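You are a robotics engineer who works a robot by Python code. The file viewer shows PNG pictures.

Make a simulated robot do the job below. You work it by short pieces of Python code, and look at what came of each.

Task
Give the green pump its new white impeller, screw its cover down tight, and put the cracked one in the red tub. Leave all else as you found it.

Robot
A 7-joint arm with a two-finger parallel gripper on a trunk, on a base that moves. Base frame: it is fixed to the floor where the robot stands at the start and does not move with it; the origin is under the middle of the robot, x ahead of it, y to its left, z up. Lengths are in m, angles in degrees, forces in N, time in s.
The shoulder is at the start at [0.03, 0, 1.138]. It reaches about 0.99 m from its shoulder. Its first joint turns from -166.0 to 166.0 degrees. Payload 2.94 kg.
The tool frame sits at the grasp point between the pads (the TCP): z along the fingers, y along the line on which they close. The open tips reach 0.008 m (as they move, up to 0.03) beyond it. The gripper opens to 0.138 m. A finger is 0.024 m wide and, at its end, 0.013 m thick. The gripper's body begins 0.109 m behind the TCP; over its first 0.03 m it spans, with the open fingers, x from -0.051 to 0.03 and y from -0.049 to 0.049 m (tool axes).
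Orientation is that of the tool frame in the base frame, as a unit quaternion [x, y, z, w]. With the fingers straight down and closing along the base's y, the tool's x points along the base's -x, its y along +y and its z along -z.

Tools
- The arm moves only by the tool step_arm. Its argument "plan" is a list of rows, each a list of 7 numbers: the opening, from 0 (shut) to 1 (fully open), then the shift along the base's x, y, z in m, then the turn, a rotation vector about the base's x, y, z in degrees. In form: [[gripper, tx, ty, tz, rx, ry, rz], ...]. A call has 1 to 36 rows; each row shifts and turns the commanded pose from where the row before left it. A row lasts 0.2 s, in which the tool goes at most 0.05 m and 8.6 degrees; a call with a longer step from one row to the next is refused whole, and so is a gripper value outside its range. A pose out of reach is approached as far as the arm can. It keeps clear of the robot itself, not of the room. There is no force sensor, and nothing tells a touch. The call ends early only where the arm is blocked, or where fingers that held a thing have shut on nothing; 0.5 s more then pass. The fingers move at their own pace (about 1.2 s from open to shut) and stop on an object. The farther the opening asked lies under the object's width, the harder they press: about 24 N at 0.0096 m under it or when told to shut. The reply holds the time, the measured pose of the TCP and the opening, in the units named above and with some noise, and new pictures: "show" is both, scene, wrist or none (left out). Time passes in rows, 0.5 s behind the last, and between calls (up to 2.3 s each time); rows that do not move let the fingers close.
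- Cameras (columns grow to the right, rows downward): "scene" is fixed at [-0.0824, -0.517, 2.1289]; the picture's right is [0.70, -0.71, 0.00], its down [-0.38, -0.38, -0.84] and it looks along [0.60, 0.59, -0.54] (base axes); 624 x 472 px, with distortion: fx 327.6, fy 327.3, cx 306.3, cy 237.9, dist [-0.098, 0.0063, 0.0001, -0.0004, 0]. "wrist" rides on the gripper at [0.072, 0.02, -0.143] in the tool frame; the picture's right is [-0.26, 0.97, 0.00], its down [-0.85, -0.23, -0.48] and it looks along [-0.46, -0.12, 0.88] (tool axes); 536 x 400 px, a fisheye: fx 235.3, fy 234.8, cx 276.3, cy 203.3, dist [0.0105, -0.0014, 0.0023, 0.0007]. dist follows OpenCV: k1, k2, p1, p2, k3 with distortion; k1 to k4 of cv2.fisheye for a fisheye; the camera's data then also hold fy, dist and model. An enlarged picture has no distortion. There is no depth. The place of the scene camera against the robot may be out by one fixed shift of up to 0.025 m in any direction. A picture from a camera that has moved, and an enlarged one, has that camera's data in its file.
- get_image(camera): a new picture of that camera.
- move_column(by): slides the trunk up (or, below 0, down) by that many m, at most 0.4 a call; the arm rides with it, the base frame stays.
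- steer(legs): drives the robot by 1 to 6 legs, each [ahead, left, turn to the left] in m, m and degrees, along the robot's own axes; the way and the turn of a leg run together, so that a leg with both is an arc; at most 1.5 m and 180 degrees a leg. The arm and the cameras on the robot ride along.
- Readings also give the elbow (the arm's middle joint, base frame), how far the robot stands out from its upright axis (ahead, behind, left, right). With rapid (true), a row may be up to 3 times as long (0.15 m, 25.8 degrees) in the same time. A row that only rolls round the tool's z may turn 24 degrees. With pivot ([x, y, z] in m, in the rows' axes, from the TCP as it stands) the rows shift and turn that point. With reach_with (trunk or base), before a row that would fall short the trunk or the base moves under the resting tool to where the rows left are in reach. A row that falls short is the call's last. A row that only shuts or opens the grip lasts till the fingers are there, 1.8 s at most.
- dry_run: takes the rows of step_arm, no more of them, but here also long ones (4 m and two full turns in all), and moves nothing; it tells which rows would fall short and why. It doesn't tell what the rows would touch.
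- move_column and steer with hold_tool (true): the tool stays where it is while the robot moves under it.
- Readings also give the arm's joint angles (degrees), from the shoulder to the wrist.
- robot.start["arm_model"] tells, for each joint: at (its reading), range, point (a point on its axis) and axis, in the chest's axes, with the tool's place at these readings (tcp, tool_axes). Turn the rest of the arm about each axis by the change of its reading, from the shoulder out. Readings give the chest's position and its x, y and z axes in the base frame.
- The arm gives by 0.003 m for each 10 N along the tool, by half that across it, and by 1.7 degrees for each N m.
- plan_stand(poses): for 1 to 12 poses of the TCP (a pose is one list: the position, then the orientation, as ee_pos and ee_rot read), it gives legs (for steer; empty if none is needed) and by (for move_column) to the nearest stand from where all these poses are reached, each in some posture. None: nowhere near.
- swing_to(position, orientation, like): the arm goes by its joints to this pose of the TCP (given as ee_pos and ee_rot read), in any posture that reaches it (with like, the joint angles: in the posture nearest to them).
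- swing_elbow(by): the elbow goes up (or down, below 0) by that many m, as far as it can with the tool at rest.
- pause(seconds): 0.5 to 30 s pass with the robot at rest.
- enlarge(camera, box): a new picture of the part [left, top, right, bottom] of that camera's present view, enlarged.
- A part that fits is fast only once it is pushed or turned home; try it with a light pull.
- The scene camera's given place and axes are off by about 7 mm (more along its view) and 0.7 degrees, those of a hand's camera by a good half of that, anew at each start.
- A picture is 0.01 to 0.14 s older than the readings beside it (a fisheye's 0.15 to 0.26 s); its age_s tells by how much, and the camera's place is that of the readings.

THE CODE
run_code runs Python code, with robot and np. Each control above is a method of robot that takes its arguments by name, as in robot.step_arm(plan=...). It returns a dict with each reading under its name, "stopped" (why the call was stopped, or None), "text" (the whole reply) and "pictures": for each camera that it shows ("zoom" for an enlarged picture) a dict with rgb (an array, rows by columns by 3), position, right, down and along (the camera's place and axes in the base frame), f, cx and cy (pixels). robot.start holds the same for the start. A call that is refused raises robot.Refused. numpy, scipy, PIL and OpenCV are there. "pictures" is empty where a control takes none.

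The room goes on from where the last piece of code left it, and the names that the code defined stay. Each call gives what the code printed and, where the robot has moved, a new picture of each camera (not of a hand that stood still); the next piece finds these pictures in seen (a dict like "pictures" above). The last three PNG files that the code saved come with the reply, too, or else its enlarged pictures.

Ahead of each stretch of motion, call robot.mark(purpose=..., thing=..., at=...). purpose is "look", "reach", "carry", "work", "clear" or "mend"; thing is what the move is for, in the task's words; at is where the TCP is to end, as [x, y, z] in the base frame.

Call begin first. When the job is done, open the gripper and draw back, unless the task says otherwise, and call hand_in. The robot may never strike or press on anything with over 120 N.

Request:
begin()

```text
The code runs in /workdir/runs/start0.
time: 0.0
ee_pos: [0.3139, 0.2971, 1.1521]
ee_rot: [0.0, 1.0, 0.0, -0.001]
opening: 0.1379
joint angles: [-9.8, 6.6, 39.7, 101.8, -4.4, 73.2, 50.6]
elbow: [0.0952, 0.0327, 1.4932]
trunk travel left (down, up): [-0.358, 0.095]
robot x, y, heading: [-0.0001, 0.001, -0.3]
stands out: [0.365, 0.283, 0.391, 0.283]
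chest position: [0.0004, -0.0019, 1.1384]
chest axes: [[1.0, 0.0, 0.0], [0.0, 1.0, 0.0], [0.0, 0.0, 1.0]]
at 0 s; pictures: scene, wrist
```

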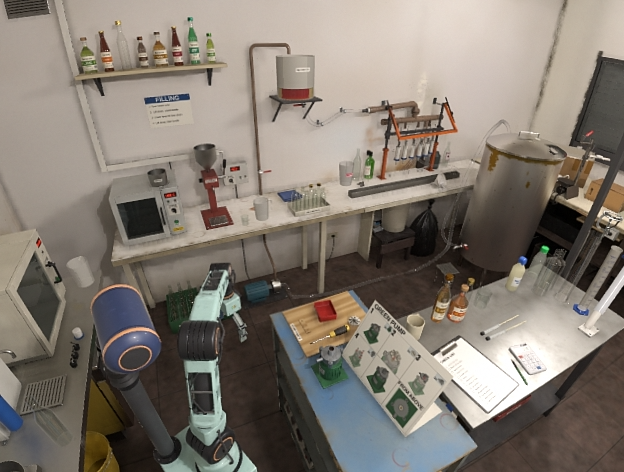

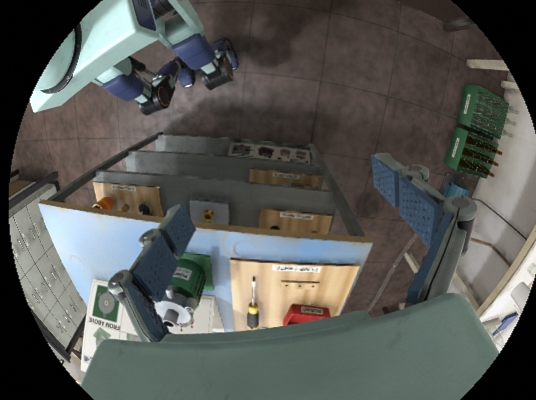

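```python
print(robot.start.keys())
print(robot.start['arm_model'])
from PIL import Image
def sv(p,name):
    Image.fromarray(p['rgb']).save(name)
r=robot.enlarge(camera='scene',box=[270,280,470,440]); sv(r['pictures']['zoom'],'a.png'); print(r['text'])
print({k:v for k,v in r['pictures']['zoom'].items() if k!='rgb'}, r['pictures']['zoom']['rgb'].shape)
r=robot.enlarge(camera='scene',box=[340,295,460,435]); sv(r['pictures']['zoom'],'b.png')
r=robot.enlarge(camera='scene',box=[280,290,380,390]); sv(r['pictures']['zoom'],'c.png')
```

```text
dict_keys(['stopped', 'text', 'time', 'ee_pos', 'ee_rot', 'opening', 'joint angles', 'elbow', 'trunk travel left (down, up)', 'robot x, y, heading', 'stands out', 'chest position', 'chest axes', 'pictures', 'arm_model'])
{'at': [-9.78, 6.57, 39.71, 101.8, -4.38, 73.18, 50.58], 'range': [[-164.0, 164.0], [-84.0, 118.0], [-147.0, 147.0], [2.0, 147.0], [-164.0, 164.0], [-115.0, 115.0], [-172.0, 172.0]], 'point': [[0.03, 0.0, -0.14], [0.03, 0.0, 0.0], [0.0422, 0.0021, 0.1073], [0.0926, 0.033, 0.3546], [0.169, 0.1218, 0.3549], [0.3137, 0.2977, 0.286], [0.3137, 0.2977, 0.216]], 'axis': [[0.0, 0.0, -1.0], [-0.1698, 0.9855, 0.0], [0.1127, 0.0194, 0.9934], [-0.7562, 0.6503, 0.0731], [0.6079, 0.7394, -0.2893], [-0.7725, 0.635, 0.0], [0.0001, 0.0001, -1.0]], 'slides': [False, False, False, False, False, False, False], 'tcp': [0.3137, 0.2978, 0.014], 'tool_axes': [[-1.0, 0.0001, -0.0001], [0.0001, 1.0, 0.0001], [0.0001, 0.0001, -1.0]]}
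2.70 times; it has an f, cx and cy of its own
{'position': array([-0.0824, -0.517 ,  2.1289]), 'right': array([ 0.705 , -0.7092,  0.    ]), 'down': array([-0.3838, -0.3815, -0.8409]), 'along': array([ 0.5964,  0.5928, -0.5412]), 'f': 883.2, 'cx': 125.9, 'cy': -114.1, 'age_s': 0.12} (471, 624, 3)
at 0 s; pictures: a.png, b.png, c.png
```

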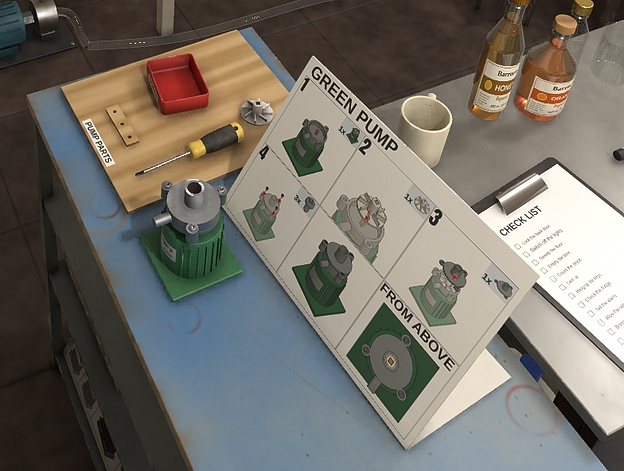

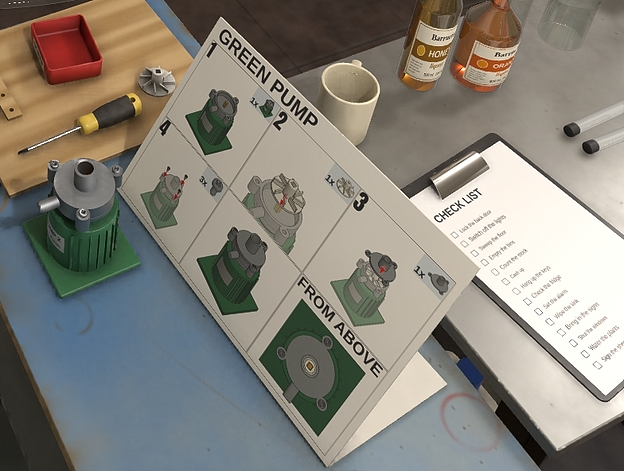

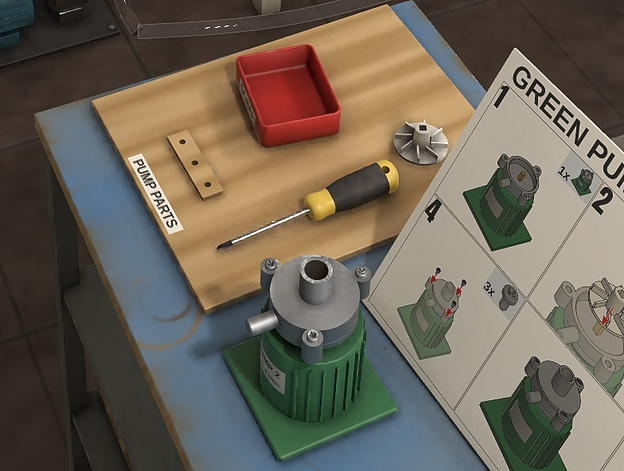

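```python
def Z(cam,box,name):
    r=robot.enlarge(camera=cam,box=box); p=r['pictures']['zoom']; sv(p,name); return p
zA=Z('scene',[310,338,350,370],'a.png')
zB=Z('scene',[345,310,405,370],'b.png')
zC=Z('scene',[365,345,440,430],'c.png')
```

```text
at 0 s; pictures: a.png, b.png, c.png
```

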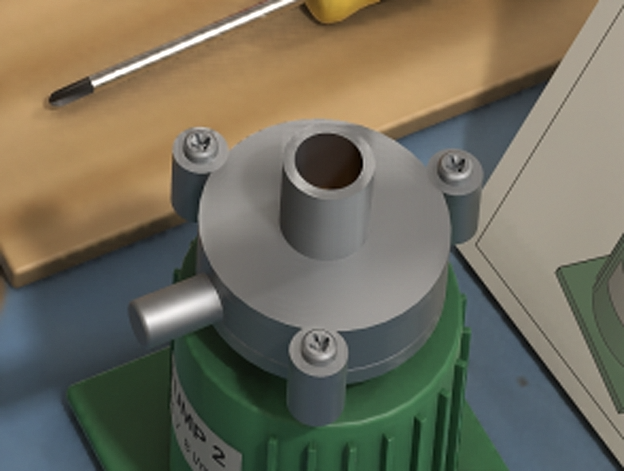

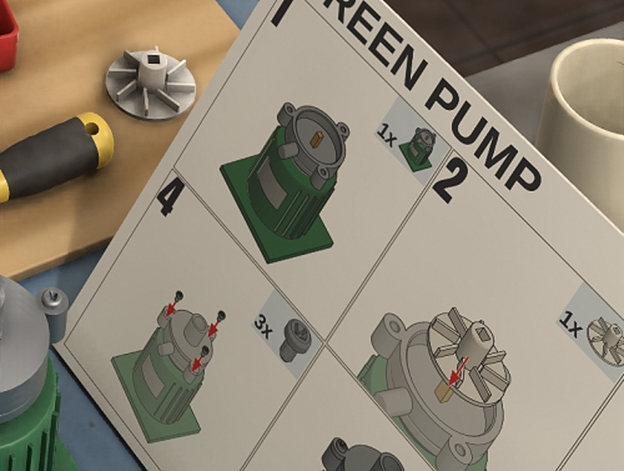

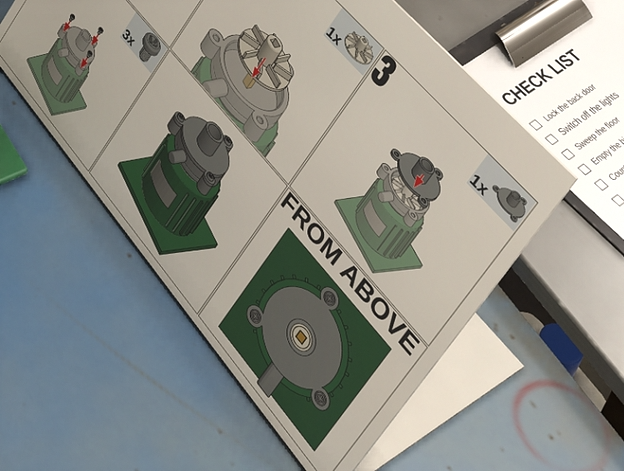

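```python
wA=Z('wrist',[140,240,240,340],'a.png')
wB=Z('wrist',[225,245,355,340],'b.png')
wC=Z('wrist',[80,130,360,260],'c.png')
print({k:v for k,v in wA.items() if k!='rgb'})
print({k:v for k,v in robot.start['pictures']['wrist'].items() if k!='rgb'})
print({k:v for k,v in robot.start['pictures']['scene'].items() if k!='rgb'})
```

```text
{'position': array([0.2395, 0.3166, 1.2948]), 'right': array([2.630e-01, 9.649e-01, 2.000e-04]), 'down': array([ 0.8485, -0.2314,  0.4758]), 'along': array([ 0.4591, -0.1249, -0.8796]), 'f': 902.3, 'cx': 676.3, 'cy': -143.3, 'age_s': 0.217}
{'position': array([0.2395, 0.3166, 1.2948]), 'right': array([2.630e-01, 9.649e-01, 2.000e-04]), 'down': array([ 0.8485, -0.2314,  0.4758]), 'along': array([ 0.4591, -0.1249, -0.8796]), 'f': 235.3, 'cx': 276.3, 'cy': 203.3, 'fy': 234.8, 'dist': array([ 0.0105, -0.0014,  0.0023,  0.0007]), 'model': 'fisheye', 'age_s': 0.217}
{'position': array([-0.0824, -0.517 ,  2.1289]), 'right': array([ 0.705 , -0.7092,  0.    ]), 'down': array([-0.3838, -0.3815, -0.8409]), 'along': array([ 0.5964,  0.5928, -0.5412]), 'f': 327.6, 'cx': 306.3, 'cy': 237.9, 'fy': 327.3, 'dist': array([-0.098 ,  0.0063,  0.0001, -0.0004,  0.    ]), 'model': 'radial', 'age_s': 0.12}
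at 0 s; pictures: a.png, b.png, c.png
```

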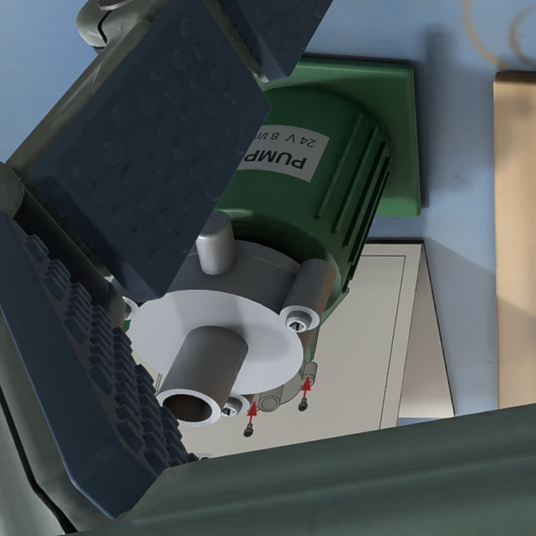

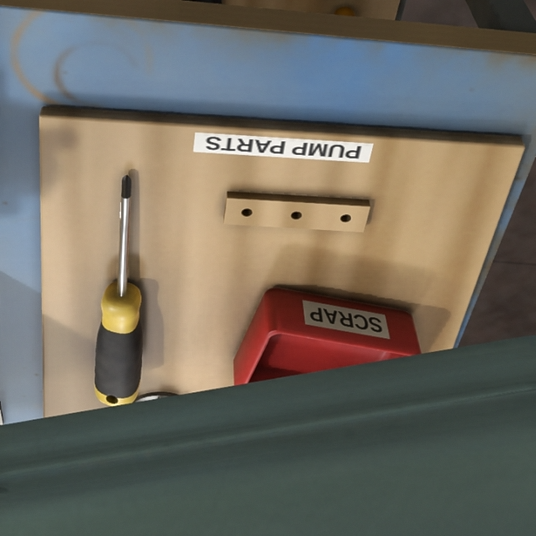

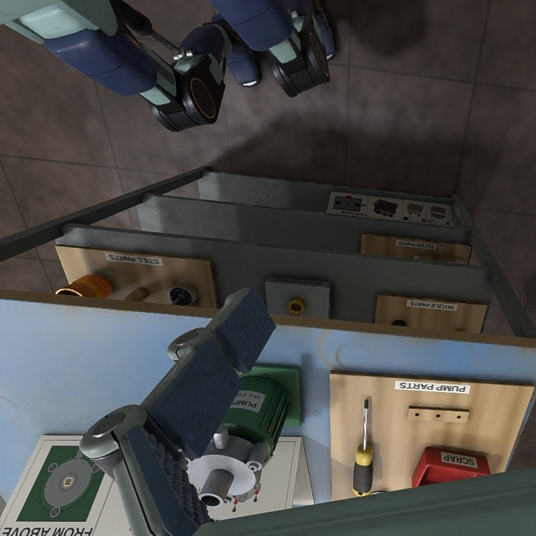

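```python
import cv2
from scipy.spatial.transform import Rotation as Rot
def ray(p,u,v):
    if 'model' in p and p['model']=='fisheye':
        K=np.array([[p['f'],0,p['cx']],[0,p['fy'],p['cy']],[0,0,1]])
        xy=cv2.fisheye.undistortPoints(np.array([[[u,v]]],float),K,np.array(p['dist'],float))[0,0]
    elif 'model' in p:
        K=np.array([[p['f'],0,p['cx']],[0,p['fy'],p['cy']],[0,0,1]])
        xy=cv2.undistortPoints(np.array([[[u,v]]],float),K,np.array(p['dist'],float))[0,0]
    else:
        xy=[(u-p['cx'])/p['f'],(v-p['cy'])/p['f']]
    d=xy[0]*np.array(p['right'])+xy[1]*np.array(p['down'])+np.array(p['along'])
    return np.array(p['position'],float),d/np.linalg.norm(d)
def tri(*obs):
    A=np.zeros((3,3));b=np.zeros(3);rs=[ray(*o) for o in obs]
    for o,d in rs:
        M=np.eye(3)-np.outer(d,d);A+=M;b+=M@o
    X=np.linalg.solve(A,b)
    return X,[float(np.linalg.norm(np.cross(X-o,d))) for o,d in rs]
def onz(p,u,v,z):
    o,d=ray(p,u,v);return o+d*(z-o[2])/d[2]
def proj(p,X):
    d=np.array(X)-p['position'];c=np.array([d@p['right'],d@p['down'],d@p['along']])
    if 'model' in p and p['model']=='fisheye':
        K=np.array([[p['f'],0,p['cx']],[0,p['fy'],p['cy']],[0,0,1]])
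        return cv2.fisheye.projectPoints(c.reshape(1,1,3),np.zeros(3),np.zeros(3),K,np.array(p['dist'],float))[0][0,0]
    if 'model' in p:
        K=np.array([[p['f'],0,p['cx']],[0,p['fy'],p['cy']],[0,0,1]])
        return cv2.projectPoints(c.reshape(1,1,3),np.zeros(3),np.zeros(3),K,np.array(p['dist'],float))[0][0,0]
    return np.array([p['f']*c[0]/c[2]+p['cx'],p['f']*c[1]/c[2]+p['cy']])
np.set_printoptions(precision=4,suppress=True,linewidth=150)
zD=Z('scene',[280,290,380,390],'c.png')
for n,a,b in [('inlet',(zA,329,160),(wA,189,406)),('screwL',(zA,199,141),(wA,296,325)),('screwFar',(zA,456,163),(wA,229,411)),
  ('tip',(zA,48,103),(wB,128,172)),('rack1',(zD,207,184),(wB,247,212)),('rack2',(zD,195,162),(wB,296,215)),('rack3',(zD,183,141),(wB,346,218)),
  ('boardcorner',(zD,204,309),(wB,40,114)),('boardcorner2',(zD,92,100),(wB,525,145)),('handle hole',(zD,387,170),(wB,112,399)),('shaft root',(zD,308,210),(wB,122,294))]:
    print(n,*tri(a,b))
```

```text
inlet [0.5792 0.003  1.0623] [0.007050940968696981, 0.007050940968696949]
screwL [0.571  0.0492 1.0374] [0.007214012950082439, 0.007214012950082311]
screwFar [ 0.623  -0.0135  1.037 ] [0.006536882879891717, 0.006536882879891812]
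tip [0.6203 0.1638 0.9114] [0.008335066608044096, 0.008335066608044013]
rack1 [0.6743 0.2289 0.9115] [0.0077086620977924285, 0.007708662097792509]
rack2 [0.6875 0.2596 0.9101] [0.007978228385959149, 0.007978228385959135]
rack3 [0.701  0.2911 0.908 ] [0.007767339701172133, 0.007767339701172156]
boardcorner [0.5622 0.1252 0.909 ] [0.008629975506635095, 0.008629975506634994]
boardcorner2 [0.6803 0.4163 0.8947] [0.007938736497957163, 0.007938736497957094]
handle hole [0.8048 0.0941 0.9372] [0.006525998346929594, 0.00652599834692934]
shaft root [0.7193 0.1277 0.9193] [0.006543950953036911, 0.006543950953036703]
at 0 s; pictures: c.png
```

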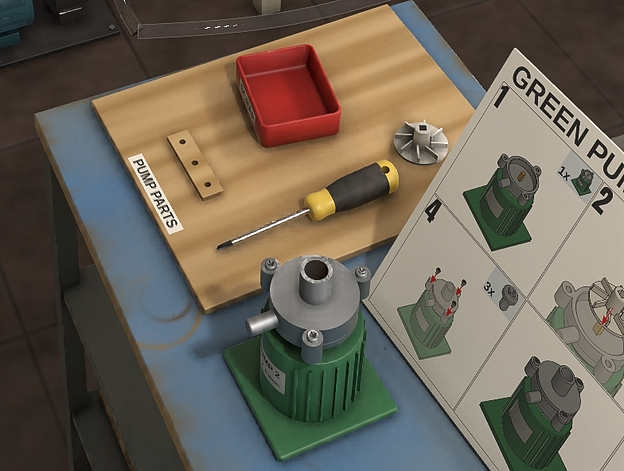

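```python
zE=Z('scene',[270,280,470,440],'a.png')
w0=robot.start['pictures']['wrist']; s0=robot.start['pictures']['scene']
print('bench corner',tri((zE,27,95),(w0,372,241)))
print('sign bottom left',tri((zD,366,299),(wA,424,243)))
print('base corner',tri((zD,222,352),(wA,414,64)))
for uv in [(27,95),(190,470),(250,28),(224,208),(407,449),(511,378)]:
    print(uv,onz(zE,*uv,0.89))
for uv in [(372,241),(300,237),(200,227),(100,213),(40,203)]:
    print('w',uv,onz(w0,*uv,0.89))
print('impeller',onz(zD,421,145,0.91),'tub',[onz(zD,*uv,0.94) for uv in [(237,57),(310,45),(341,113),(262,127)]])
# sign top corners: lie in vertical planes through bottom corners, normal to the bottom edge
bl=onz(zE,224,208,0.89); br=onz(zE,407,449,0.89); e=(br-bl)/np.linalg.norm(br-bl)
for uv,b in [((314,55),bl),((540,276),br)]:
    o,d=ray(zE,*uv); t=((b-o)@e)/(d@e); print('sign top',o+t*d)
zF=Z('scene',[80,250,300,472],'b.png')
wD=Z('wrist',[20,0,260,130],'c.png')
print(robot.dry_run(plan=[[1,0.45,-0.19,-0.23,0,0,-21]])['text'])
```

```text
bench corner (array([0.6278, 0.4561, 0.878 ]), [0.010705832623063209, 0.010705832623063186])
sign bottom left (array([0.6893, 0.026 , 0.8984]), [0.007610806921626713, 0.007610806921626842])
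base corner (array([0.5431, 0.0828, 0.9039]), [0.008566481410061432, 0.008566481410061456])
(27, 95) [0.6315 0.4568 0.89  ]
(190, 470) [ 0.3621 -0.1907  0.89  ]
(250, 28) [1.0781 0.2737 0.89  ]
(224, 208) [0.6989 0.0308 0.89  ]
(407, 449) [ 0.5801 -0.3746  0.89  ]
(511, 378) [ 0.7641 -0.4299  0.89  ]
w (372, 241) [0.604  0.4455 0.89  ]
w (300, 237) [0.5436 0.2865 0.89  ]
w (200, 227) [0.4637 0.0852 0.89  ]
w (100, 213) [ 0.3623 -0.1693  0.89  ]
w (40, 203) [ 0.2646 -0.4199  0.89  ]
impeller [0.886  0.1091 0.91  ] tub [array([0.82  , 0.3229, 0.94  ]), array([0.893, 0.277, 0.94 ]), array([0.8375, 0.1836, 0.94  ]), array([0.7621, 0.2305, 0.94  ])]
sign top [ 0.8413 -0.011   1.1652]
sign top [ 0.7301 -0.4186  1.15  ]
would fall short: row 1 (row 1: the arm is stretched; short by 0.041 m and 2.0 degrees; no clear posture reaches the last pose from here; it does with the base 0.1 m ahead and 0.0 to the left; it does with the tool turned by [12.0, -27.0, 0.0] degrees about the base axes; with reach_with the robot looks for a place from which the rows are in reach)
at 0 s; pictures: scene, wrist, a.png, b.png, c.png
```

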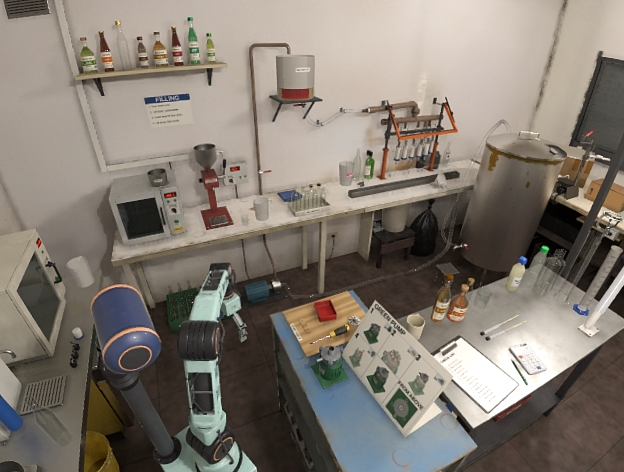

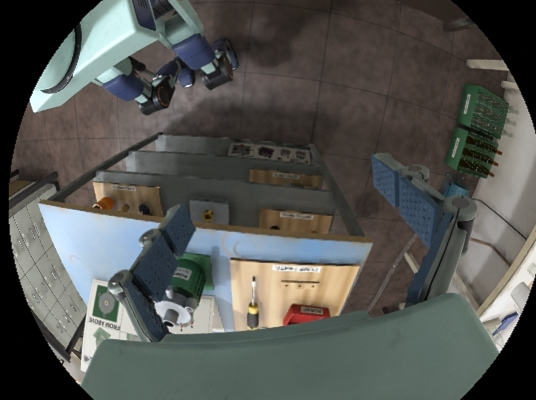

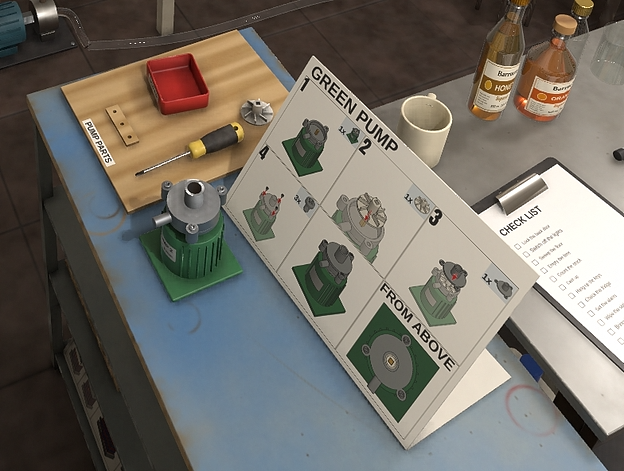

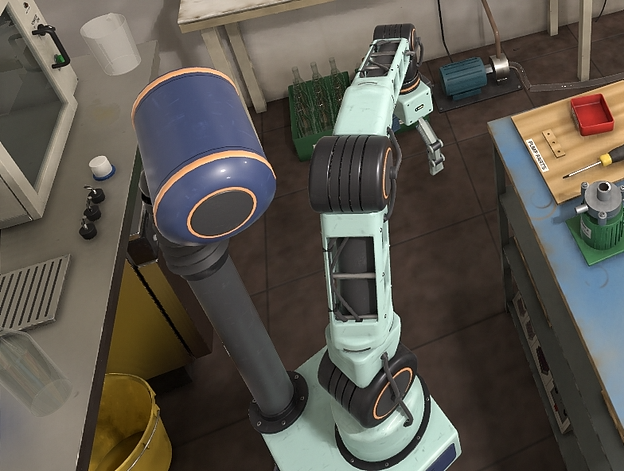

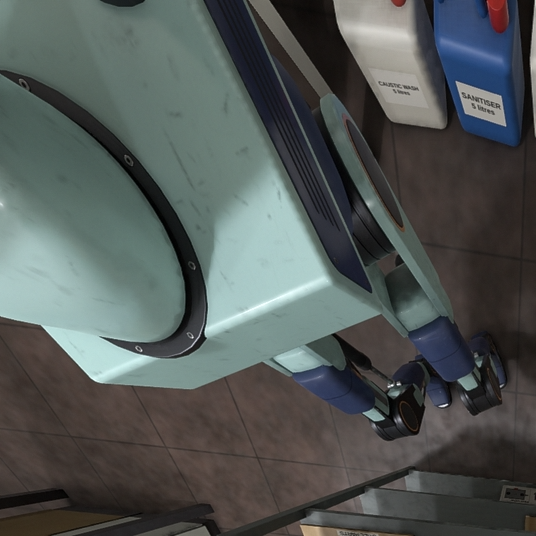

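```python
am=robot.start['arm_model']
AX=np.array(am['axis'],float);AX/=np.linalg.norm(AX,axis=1)[:,None];PT=np.array(am['point']);Q0=np.array(am['at']);RG=np.array(am['range'])
def rv(v): return Rot.from_rotvec(np.radians(v)).as_matrix()
def Rz(a): return rv([0,0,a])
def Ry(a): return rv([0,a,0])
def Rx(a): return rv([a,0,0])
RD=np.array([[-1,0,0],[0,1,0],[0,0,-1.]])
def fk(q):
    R=np.eye(3);t=np.zeros(3);pts=[]
    for i in range(7):
        pts.append(R@PT[i]+t)
        Ri=rv(AX[i]*(q[i]-Q0[i])); t=R@(PT[i]-Ri@PT[i])+t; R=R@Ri
    return R@np.array(am['tcp'])+t, R@np.array(am['tool_axes']).T, np.array(pts)
print(fk(np.zeros(7)))
L1=np.linalg.norm(PT[3]-PT[1]);L2=np.linalg.norm(PT[5]-PT[3]);print(L1,L2)
def feas(S,tcp,z):
    W=tcp-0.272*z; d=W-S; D=np.linalg.norm(d)
    if D>L1+L2-0.003 or D<0.21: return None
    u=d/D; x=(L1**2-L2**2+D*D)/(2*D); h=np.sqrt(L1**2-x*x)
    up=np.array([0,0,1.])-u[2]*u; up/=np.linalg.norm(up); s=np.cross(u,up); out=[]
    for sw in [0,-30,30,-60,60]:
        E=S+x*u+h*(np.cos(np.radians(sw))*up+np.sin(np.radians(sw))*s)
        out.append(np.degrees(np.arccos((W-E)@z/L2)))
    return round(D,2),round(out[0]),round(min(out))
for a in [20,35,50,60]:
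  for sz in [1.23]:
    print('a',a,'sz',sz)
    for dist in [0.40,0.47]:
        print(dist,[(psi,feas(np.array([0,0,sz]),np.array([dist,0,1.18]),Rz(psi)@np.array([np.sin(np.radians(a)),0,-np.cos(np.radians(a))]))) for psi in [0,45,90,110,135,180]])
```

```text
(array([0.03  , 0.0001, 0.982 ]), array([[ 1.    , -0.0001, -0.0001],
       [ 0.0001,  1.    ,  0.    ],
       [ 0.0001, -0.    ,  1.    ]]), array([[ 0.03  ,  0.    , -0.14  ],
       [ 0.03  ,  0.    ,  0.    ],
       [ 0.03  , -0.    ,  0.108 ],
       [ 0.0642,  0.0001,  0.36  ],
       [ 0.0299,  0.    ,  0.472 ],
       [ 0.03  , -0.    ,  0.71  ],
       [ 0.03  , -0.    ,  0.78  ]]))
0.36159220124333435 0.3516493423852802
a 20 sz 1.23
0.4 [(0, (np.float64(0.37), 44, 44)), (45, (np.float64(0.4), 54, 53)), (90, (np.float64(0.46), 72, 69)), (110, (np.float64(0.49), 78, 77)), (135, (np.float64(0.51), 85, 85)), (180, (np.float64(0.53), 90, 90))]
0.47 [(0, (np.float64(0.43), 45, 45)), (45, (np.float64(0.46), 55, 55)), (90, (np.float64(0.52), 74, 72)), (110, (np.float64(0.55), 82, 81)), (135, (np.float64(0.58), 90, 90)), (180, (np.float64(0.6), 97, 97))]
a 35 sz 1.23
0.4 [(0, (np.float64(0.3), 23, 23)), (45, (np.float64(0.35), 50, 40)), (90, (np.float64(0.46), 78, 70)), (110, (np.float64(0.51), 88, 82)), (135, (np.float64(0.55), 98, 95)), (180, (np.float64(0.58), 106, 106))]
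0.47 [(0, (np.float64(0.36), 23, 23)), (45, (np.float64(0.41), 49, 40)), (90, (np.float64(0.52), 80, 73)), (110, (np.float64(0.57), 92, 87)), (135, (np.float64(0.62), 105, 102)), (180, (np.float64(0.65), 116, 116))]
a 50 sz 1.23
0.4 [(0, (np.float64(0.23), 1, 1)), (45, (np.float64(0.32), 55, 31)), (90, (np.float64(0.47), 86, 71)), (110, (np.float64(0.53), 98, 88)), (135, (np.float64(0.58), 110, 106)), (180, (np.float64(0.62), 122, 122))]
0.47 [(0, (np.float64(0.29), 2, 2)), (45, (np.float64(0.38), 52, 31)), (90, (np.float64(0.53), 88, 74)), (110, (np.float64(0.59), 102, 94)), (135, (np.float64(0.65), 118, 115)), (180, (np.float64(0.69), 135, 135))]
a 60 sz 1.23
0.4 [(0, None), (45, (np.float64(0.3), 62, 24)), (90, (np.float64(0.47), 92, 72)), (110, (np.float64(0.54), 104, 91)), (135, (np.float64(0.6), 118, 112)), (180, (np.float64(0.64), 131, 131))]
0.47 [(0, (np.float64(0.25), 22, 22)), (45, (np.float64(0.36), 58, 22)), (90, (np.float64(0.53), 93, 75)), (110, (np.float64(0.6), 108, 97)), (135, (np.float64(0.66), 127, 122)), (180, None)]
at 0 s; pictures: none, as the robot has not moved
```

```python
BH=-21.3
def B(n,l,z=0): return Rz(BH)@np.array([n,l,z],float)
def toB(p): return Rz(-BH)@np.array(p,float)
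robot.mark(purpose='reach',thing='screwdriver',at=[0.77,0.11,0.92])
tg=B(0.085,0.32); al=Rz(10.5+0.3)@tg/0.9944
r=robot.steer(legs=[[float(al[0]),float(al[1]),-21.0]]); print(r['text'])
r=robot.move_column(by=0.08); print(r['text'])
print(toB(r['chest position']))
```

```text
time: 3.3
ee_pos: [0.5939, 0.4363, 1.1524]
ee_rot: [0.182, 0.983, 0.0, -0.001]
opening: 0.1379
joint angles: [-9.8, 6.6, 39.7, 101.8, -4.4, 73.2, 50.6]
elbow: [0.2928, 0.2687, 1.4939]
trunk travel left (down, up): [-0.358, 0.095]
robot x, y, heading: [0.1945, 0.2714, -21.0]
stands out: [0.365, 0.283, 0.391, 0.283]
chest position: [0.1948, 0.27, 1.1399]
chest axes: [[0.934, -0.3572, 0.0001], [0.3572, 0.934, 0.0001], [-0.0002, -0.0001, 1.0]]
time: 4.8
ee_pos: [0.5944, 0.4359, 1.2322]
ee_rot: [0.182, 0.983, 0.0, -0.001]
opening: 0.1379
joint angles: [-9.6, 6.6, 39.9, 101.9, -4.4, 73.1, 50.6]
elbow: [0.2942, 0.2692, 1.5734]
trunk travel left (down, up): [-0.438, 0.015]
robot x, y, heading: [0.1946, 0.2716, -21.0]
stands out: [0.365, 0.283, 0.391, 0.283]
chest position: [0.1953, 0.2702, 1.2189]
chest axes: [[0.934, -0.3573, 0.0], [0.3573, 0.934, 0.0], [0.0, 0.0, 1.0]]
[0.0838 0.3227 1.2189]
at 5 s; pictures: scene, wrist
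```

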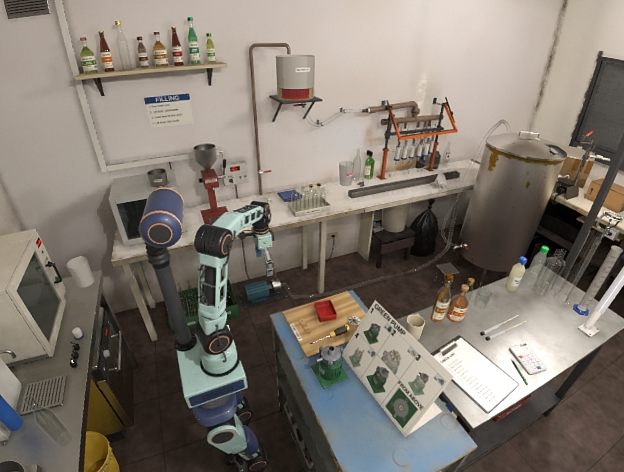

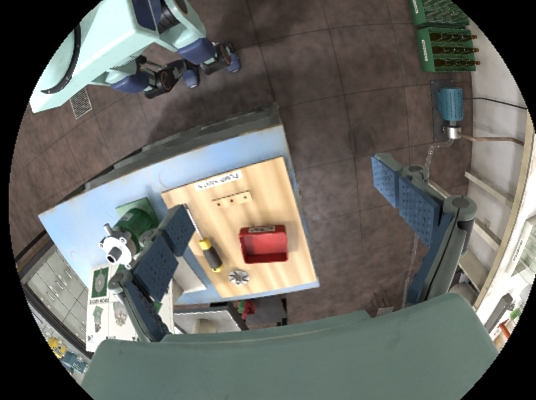

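```python
for i in range(4):
    r=robot.get_image(camera='wrist'); p=r['pictures']['wrist']; print(r.keys() if i==0 else '', r.get('ee_pos'),r.get('ee_rot'),p['position'],p['right'],p['along'])
V={}
V['1a']=Z('wrist',[90,195,170,275],'a.png')
V['1b']=Z('wrist',[155,150,325,300],'b.png')
V['1c']=Z('wrist',[170,185,270,295],'c.png')
for k in V: print(V[k]['position'],V[k]['right'],V[k]['along'],V[k]['f'])
```

```text
dict_keys(['stopped', 'text', 'taken', 'pictures']) None None [0.5343 0.4798 1.3745] [ 0.5893  0.8079 -0.0001] [ 0.3843 -0.2804 -0.8796]
 None None [0.5343 0.4798 1.3745] [ 0.5893  0.8079 -0.0001] [ 0.3843 -0.2804 -0.8796]
 None None [0.5343 0.4798 1.3745] [ 0.5893  0.8079 -0.0001] [ 0.3843 -0.2804 -0.8796]
 None None [0.5343 0.4798 1.3745] [ 0.5893  0.8079 -0.0001] [ 0.3843 -0.2804 -0.8796]
[0.5343 0.4798 1.3745] [ 0.5893  0.8079 -0.0001] [ 0.3843 -0.2804 -0.8796] 954.4
[0.5343 0.4798 1.3745] [ 0.5893  0.8079 -0.0001] [ 0.3843 -0.2804 -0.8796] 649.4
[0.5343 0.4798 1.3745] [ 0.5893  0.8079 -0.0001] [ 0.3843 -0.2804 -0.8796] 1017.2
at 5 s; pictures: a.png, b.png, c.png
```

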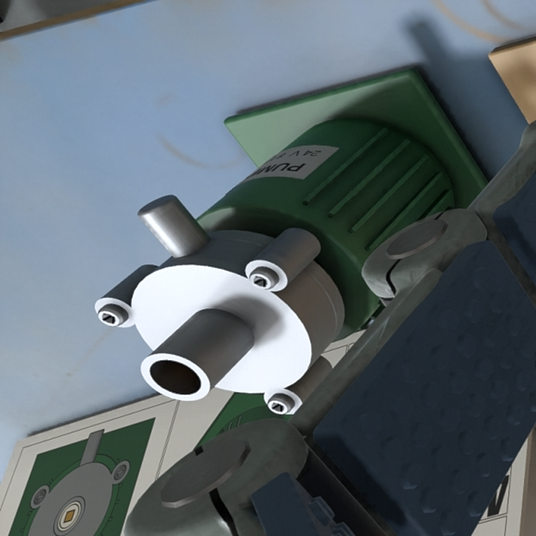

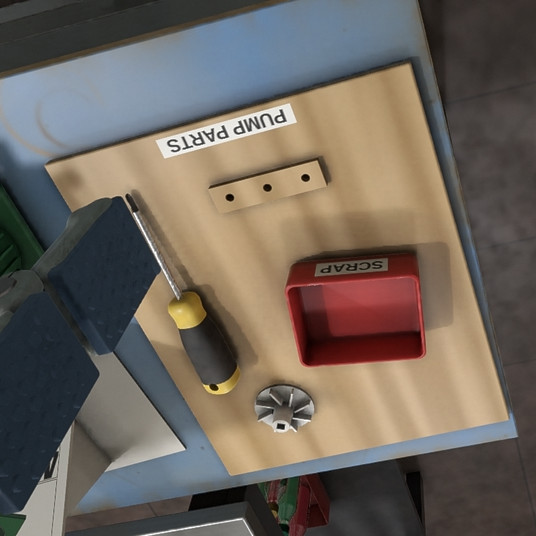

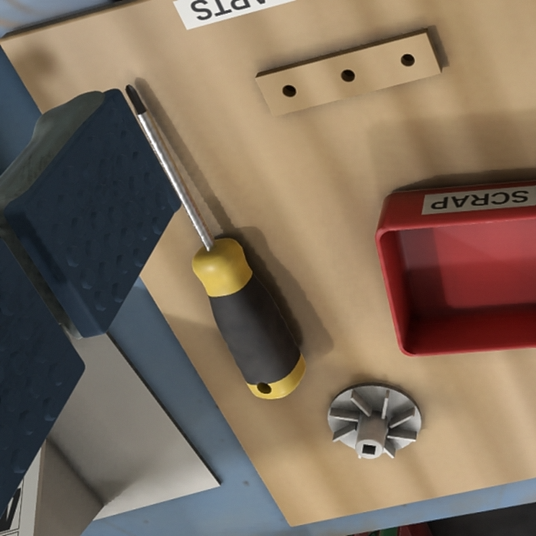

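```python
for n,a,b in [('inlet',(V['1a'],175,377),(wA,189,406)),('screwL',(V['1a'],261,280),(wA,296,325)),('screwFar',(V['1a'],279,406),(wA,229,411)),
  ('tip',(V['1c'],127,86),(wB,128,172)),('rack1',(V['1c'],289.5,91),(wB,247,212)),('rack2',(V['1c'],348,75.5),(wB,296,215)),('rack3',(V['1c'],407.5,60),(wB,346,218)),
  ('boardcorner',(V['1b'],46,165),(wB,40,114)),('boardcorner2',(V['1b'],411,63),(wB,525,145)),('handle hole',(V['1c'],264,388),(wB,112,399)),('shaft root',(V['1c'],210,247),(wB,122,294))]:
    X,e=tri(a,b);print(n,X,toB(X),e[0])
r=robot.pause(seconds=0.5);print(r['text'])
p=robot.get_image(camera='wrist')['pictures']['wrist'];print(p['position'],p['right'],p['along'])
```

```text
inlet [0.57   0.0042 1.0617] [0.5295 0.211  1.0617] 0.0009657746707006015
screwL [0.5624 0.0495 1.0361] [0.506  0.2505 1.0361] 0.00042475981792184373
screwFar [ 0.6137 -0.0117  1.0366] [0.576  0.212  1.0366] 0.000441251868419143
tip [0.6092 0.162  0.9133] [0.5087 0.3722 0.9133] 0.0021317687534890425
rack1 [0.6607 0.2272 0.915 ] [0.533  0.4516 0.915 ] 0.0009625680852429977
rack2 [0.6717 0.2572 0.9148] [0.5324 0.4837 0.9148] 0.0008154283803576516
rack3 [0.6825 0.2879 0.9153] [0.5313 0.5161 0.9153] 0.0009963190550039006
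boardcorner [0.5546 0.1232 0.9058] [0.4719 0.3163 0.9058] 0.0007914318603315507
boardcorner2 [0.6583 0.4078 0.9061] [0.4652 0.6191 0.9061] 0.0008426364202006524
handle hole [0.7893 0.0955 0.9408] [0.7007 0.3757 0.9408] 0.0007583217085102359
shaft root [0.7051 0.1288 0.9234] [0.6101 0.3762 0.9234] 0.000585584303002508
time: 5.3
ee_pos: [0.5945, 0.4359, 1.2327]
ee_rot: [0.182, 0.983, 0.0, -0.001]
opening: 0.1379
joint angles: [-9.6, 6.6, 39.9, 101.8, -4.4, 73.2, 50.6]
elbow: [0.2942, 0.2692, 1.5734]
trunk travel left (down, up): [-0.438, 0.015]
robot x, y, heading: [0.1946, 0.2716, -21.0]
stands out: [0.365, 0.283, 0.391, 0.283]
chest position: [0.1953, 0.2701, 1.2189]
chest axes: [[0.934, -0.3573, 0.0], [0.3573, 0.934, 0.0], [0.0, 0.0, 1.0]]
[0.5343 0.4798 1.375 ] [0.5893 0.8079 0.0004] [ 0.3849 -0.2803 -0.8793]
at 5 s; pictures: scene, wrist
```

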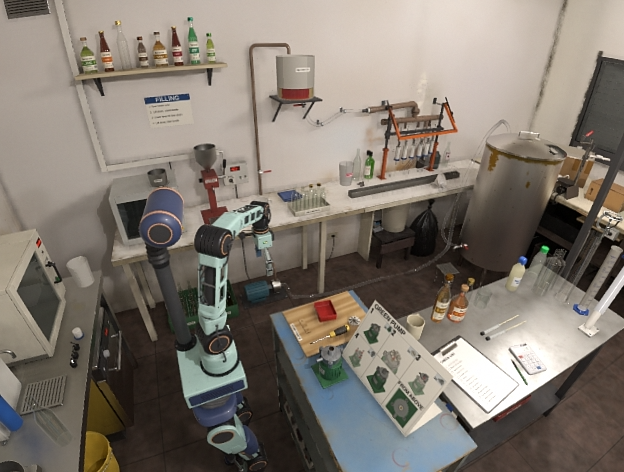

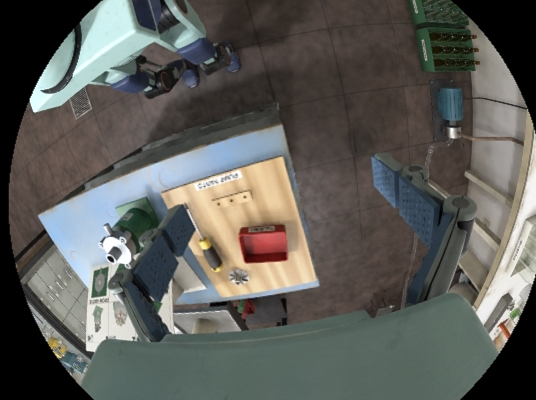

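```python
ST={'r':r,'g':1.0}
def cur():
    r=ST['r']; return np.array(r['ee_pos'],float),Rot.from_quat(r['ee_rot']).as_matrix()
ST['p'],ST['R']=cur(); ST['R']=Rz(-21.0)@RD
def rows_to(wps,p0=None,R0=None,g0=None,ds=0.04,da=8.0):
    p0=ST['p'] if p0 is None else p0; R0=ST['R'] if R0 is None else R0; g0=ST['g'] if g0 is None else g0
    rows=[]
    for w in wps:
        p,R,g=w[:3]; s=w[3] if len(w)>3 else ds
        p=p0 if p is None else np.array(p,float); R=R0 if R is None else R; g=g0 if g is None else g
        d=p-p0; v=np.degrees(Rot.from_matrix(R@R0.T).as_rotvec())
        n=max(1,int(np.ceil(max(np.linalg.norm(d)/s,np.linalg.norm(v)/da)-1e-9)))
        rows+= [[float(g),*map(float,d/n),*map(float,v/n)]]*n
        p0,R0,g0=p,R,g
    return rows
def run(rows,quiet=False,**kw):
    for i in range(0,len(rows),36):
        ch=rows[i:i+36]
        r=robot.step_arm(plan=ch,**kw); ST['r']=r
        for w in ch:
            ST['p']=ST['p']+np.array(w[1:4]); ST['R']=rv(w[4:7])@ST['R']; ST['g']=w[0]
        if r['stopped']: print('STOPPED',r['text']); break
    if not quiet: stat()
    return r
def stat():
    r=ST['r'];p,R=cur()
    print('t',r['time'],'B',toB(p),'err mm',(p-ST['p'])*1e3,'deg',np.degrees(Rot.from_matrix(R@ST['R'].T).as_rotvec()).round(2),'open',r['opening'],'q',r['joint angles'])
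def go(*wps,**kw): return run(rows_to(wps),**kw)
def dry(*wps): print(robot.dry_run(plan=rows_to(wps,ds=0.3,da=30))['text'])
def G(w): return w/0.138
def RT(yawB,pitch=0): # fingers down, camera on the bench-frame side 180+yawB; pitch>0 lifts the fingers toward the camera side
    return Rz(BH+yawB)@RD@Ry(pitch)
robot.mark(purpose='reach',thing='screwdriver',at=B(0.668,0.377,0.925).tolist())
r=go((B(0.668,0.377,1.01),RT(1.0),G(0.065)))
def ZP(cam,X,half,name=None,p=None):
    if p is None: p=robot.get_image(camera=cam)['pictures'][cam]
    u,v=proj(p,X); H,W=p['rgb'].shape[:2]
    hx=half*(1.32 if cam=='scene' else 1)
    box=[int(round(max(0,u-hx))),int(round(max(0,v-half))),int(round(min(W,u+hx))),int(round(min(H,v+half)))]
    z=robot.enlarge(camera=cam,box=box)['pictures']['zoom']
    if name: sv(z,name)
    return z
V['2a']=ZP('wrist',B(0.53,0.21,1.04),60,'a.png')
V['2b']=ZP('wrist',B(0.53,0.43,0.91),85,'b.png')
V['2c']=ZP('wrist',B(0.70,0.39,0.92),85,'c.png')
```

```text
t 8.0 B [0.6689 0.3758 1.0094] err mm [ 0.3845 -1.3958 -0.6   ] deg [0.31 0.41 0.02] open 0.0649 q [9.3, 42.9, 21.6, 86.5, -17.7, 54.6, 16.8]
at 8 s; pictures: scene, wrist, a.png, b.png, c.png
```

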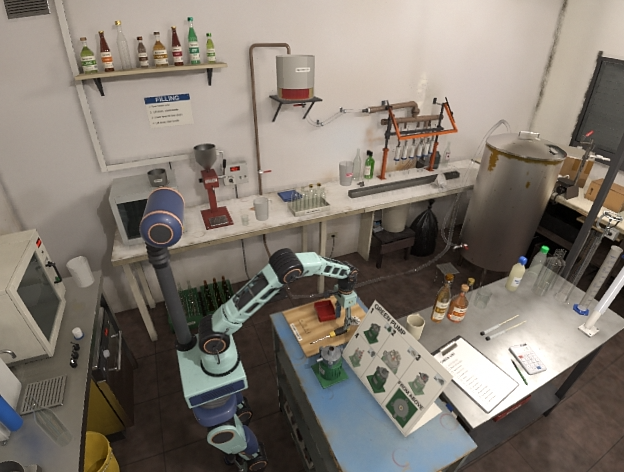

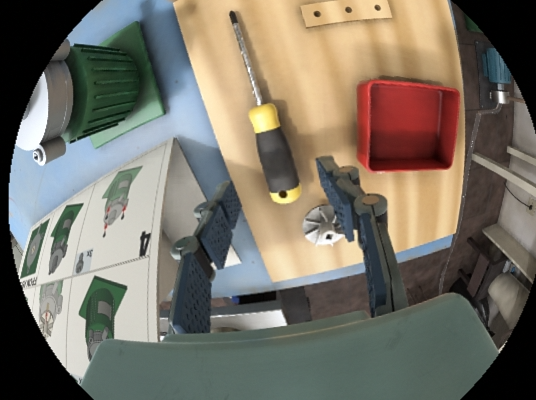

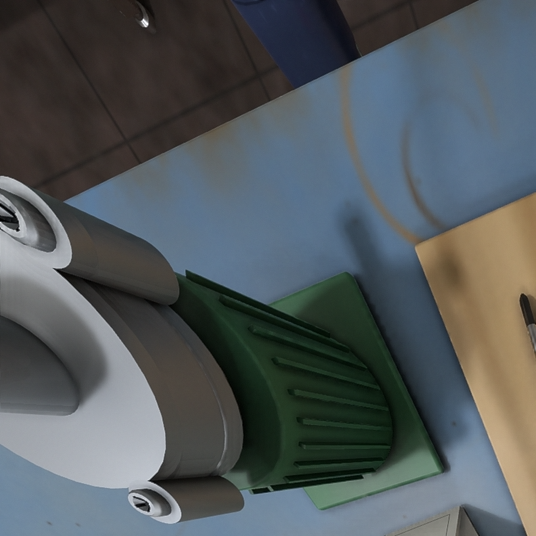

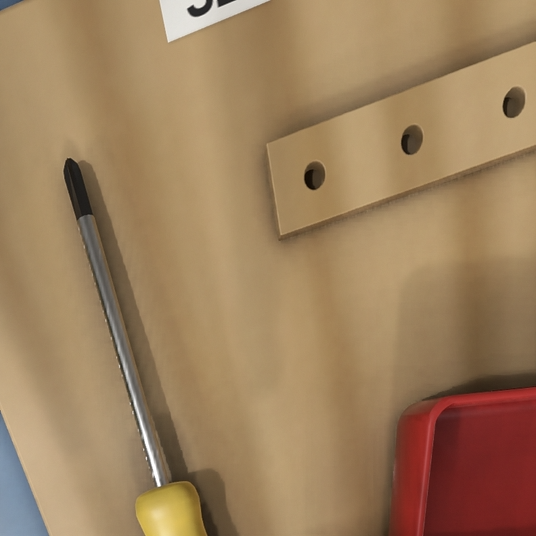

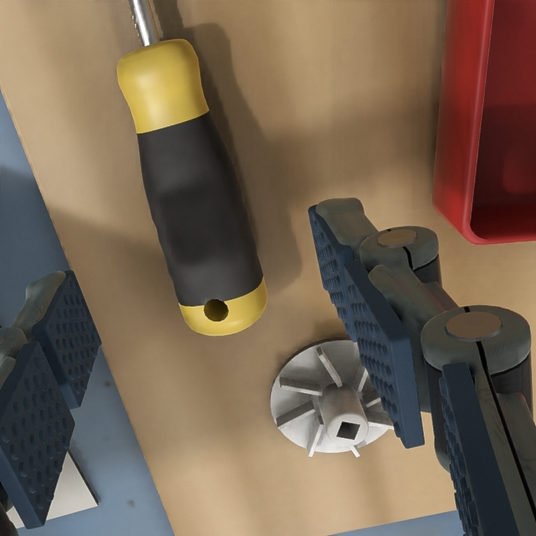

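```python
import time
t=time.time()
V['2tip']=ZP('wrist',B(0.52,0.372,0.913),22,'a.png')
V['2imp']=ZP('wrist',B(0.765,0.425,0.92),30,'b.png')
V['2scr']=ZP('wrist',B(0.576,0.212,1.036),22,'c.png')
print(time.time()-t,[V[k]['f'] for k in ['2tip','2imp','2scr']])
for n,*o in [('tip',(V['1c'],127,86),(V['2b'],69,158)),('rack1',(V['1c'],289.5,91),(wB,247,212),(V['2b'],315,175.5)),('rack2',(V['1c'],348,75.5),(wB,296,215),(V['2b'],412,140)),('rack3',(V['1c'],407.5,60),(wB,346,218),(V['2b'],514,102)),
  ('boardcorner',(V['1b'],46,165),(wB,40,114),(V['2a'],416,246)),('handle hole',(V['1c'],264,388),(wB,112,399),(V['2c'],215.5,309.5)),('imp hole',(V['1c'],369,450),(V['2c'],348,430)),('screwFar',(V['1a'],279,406),(wA,229,411),(V['2a'],139,502))]:
    X,e=tri(*o);print(n,X,toB(X),np.array(e))
```

```text
4.7335896492004395 [1365.2, 1910.7, 752.1]
tip [0.6085 0.1626 0.9186] [0.5079 0.3726 0.9186] [0.0008 0.0008]
rack1 [0.6591 0.2274 0.9164] [0.5315 0.4512 0.9164] [0.0016 0.0011 0.0014]
rack2 [0.67   0.2574 0.9162] [0.5308 0.4832 0.9162] [0.0016 0.0008 0.0014]
rack3 [0.681  0.2878 0.9163] [0.5299 0.5155 0.9163] [0.0016 0.0011 0.0016]
boardcorner [0.553  0.1247 0.9087] [0.4699 0.3171 0.9087] [0.0017 0.0011 0.0012]
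handle hole [0.7875 0.0961 0.9418] [0.6988 0.3756 0.9418] [0.0014 0.0007 0.0013]
imp hole [0.8657 0.1073 0.9365] [0.7676 0.4145 0.9365] [0.0011 0.0011]
screwFar [ 0.6119 -0.0094  1.0387] [0.5735 0.2136 1.0387] [0.0014 0.001  0.001 ]
at 8 s; pictures: a.png, b.png, c.png
```

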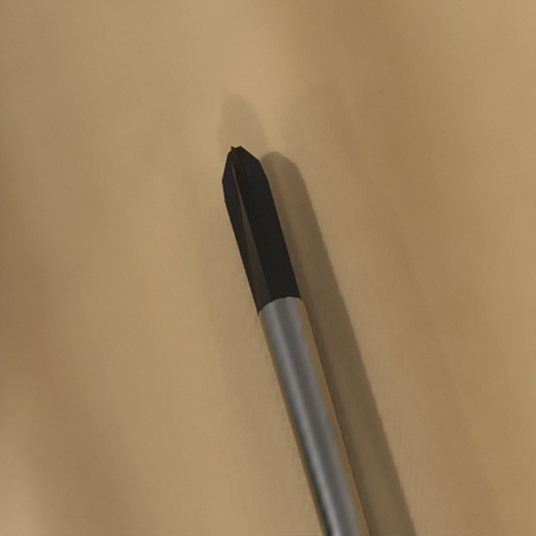

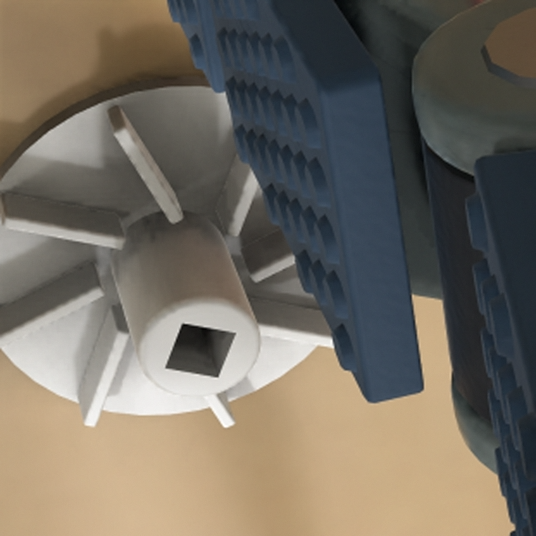

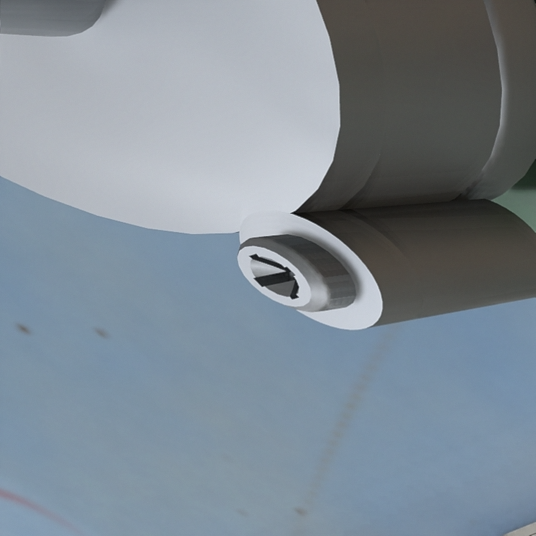

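```python
CAL={'r':np.zeros(3),'t':np.zeros(3)}
def camRt(p): 
    M=np.array([p['right'],p['down'],p['along']],float).T
    U,_,Vt=np.linalg.svd(M); return U@Vt,np.array(p['position'],float)
def C(p,cal=None):
    cal=cal or CAL; R,t=camRt(p); R2=R@rv(cal['r']); q=dict(p); q['position']=t+R@cal['t']; q['right'],q['down'],q['along']=R2.T; return q
S={}
def snap(k,pts=(),grid=True,half=35):
    p=robot.get_image(camera='wrist')['pictures']['wrist']; tiles=[]
    if grid:
        for y in [0,110,220]:
            for x in [50,160,270,380]:
                tiles.append(robot.enlarge(camera='wrist',box=[x,y,x+115,y+115])['pictures']['zoom'])
    for X in pts:
        try: tiles.append(ZP('wrist',X,half,p=C(p)))
        except Exception as e: print('no zoom',e)
    S[k]={'full':p,'tiles':tiles,'r':ST['r'],'p':ST['p'].copy(),'R':ST['R'].copy()}
    return S[k]
def sample(tiles,P,cal=None,corr=True):
    out=np.zeros(P.shape[:2]+(3,),np.uint8)
    for tl in sorted(tiles,key=lambda t:t['f']):
        q=C(tl,cal) if corr else tl; d=P-q['position']; z=d@q['along']; zz=np.where(z>1e-4,z,1e-4)
        u=(q['f']*(d@q['right'])/zz+q['cx']); v=(q['f']*(d@q['down'])/zz+q['cy'])
        H,W=tl['rgb'].shape[:2]; m=(z>1e-4)&(u>1)&(v>1)&(u<W-2)&(v<H-2)
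        if m.any():
            im=cv2.remap(tl['rgb'],np.clip(u,-5,2000).astype('f4'),np.clip(v,-5,2000).astype('f4'),cv2.INTER_CUBIC); out[m]=im[m]
    return out
def ortho(k,n,l,z,half,res,cal=None):
    # picture: up = +n, left = +l (as seen by the robot); centre pixel = (n,l)
    N=int(round(half/res)); a=np.arange(-N,N+1)*res; dl,dn=np.meshgrid(-a,-a)
    P=np.stack([n+dn,l+dl,np.full_like(dn,z)],-1)@Rz(BH).T
    return sample(S[k]['tiles'],P,cal)
def svi(im,name): Image.fromarray(np.ascontiguousarray(im)).save(name)
S['1']={'tiles':[V['1a'],V['1b'],V['1c']]}
S['0']={'tiles':[wA,wB]}
snap('2'); S['2']['tiles']+= [V['2tip'],V['2imp'],V['2scr']]
svi(ortho('2',0.63,0.42,0.908,0.2,0.0004),'a.png')
svi(np.hstack([ortho(k,0.61,0.376,0.924,0.125,0.00025)[:,300:701] for k in '012']),'b.png')
```

```text
at 8 s; pictures: a.png, b.png
```

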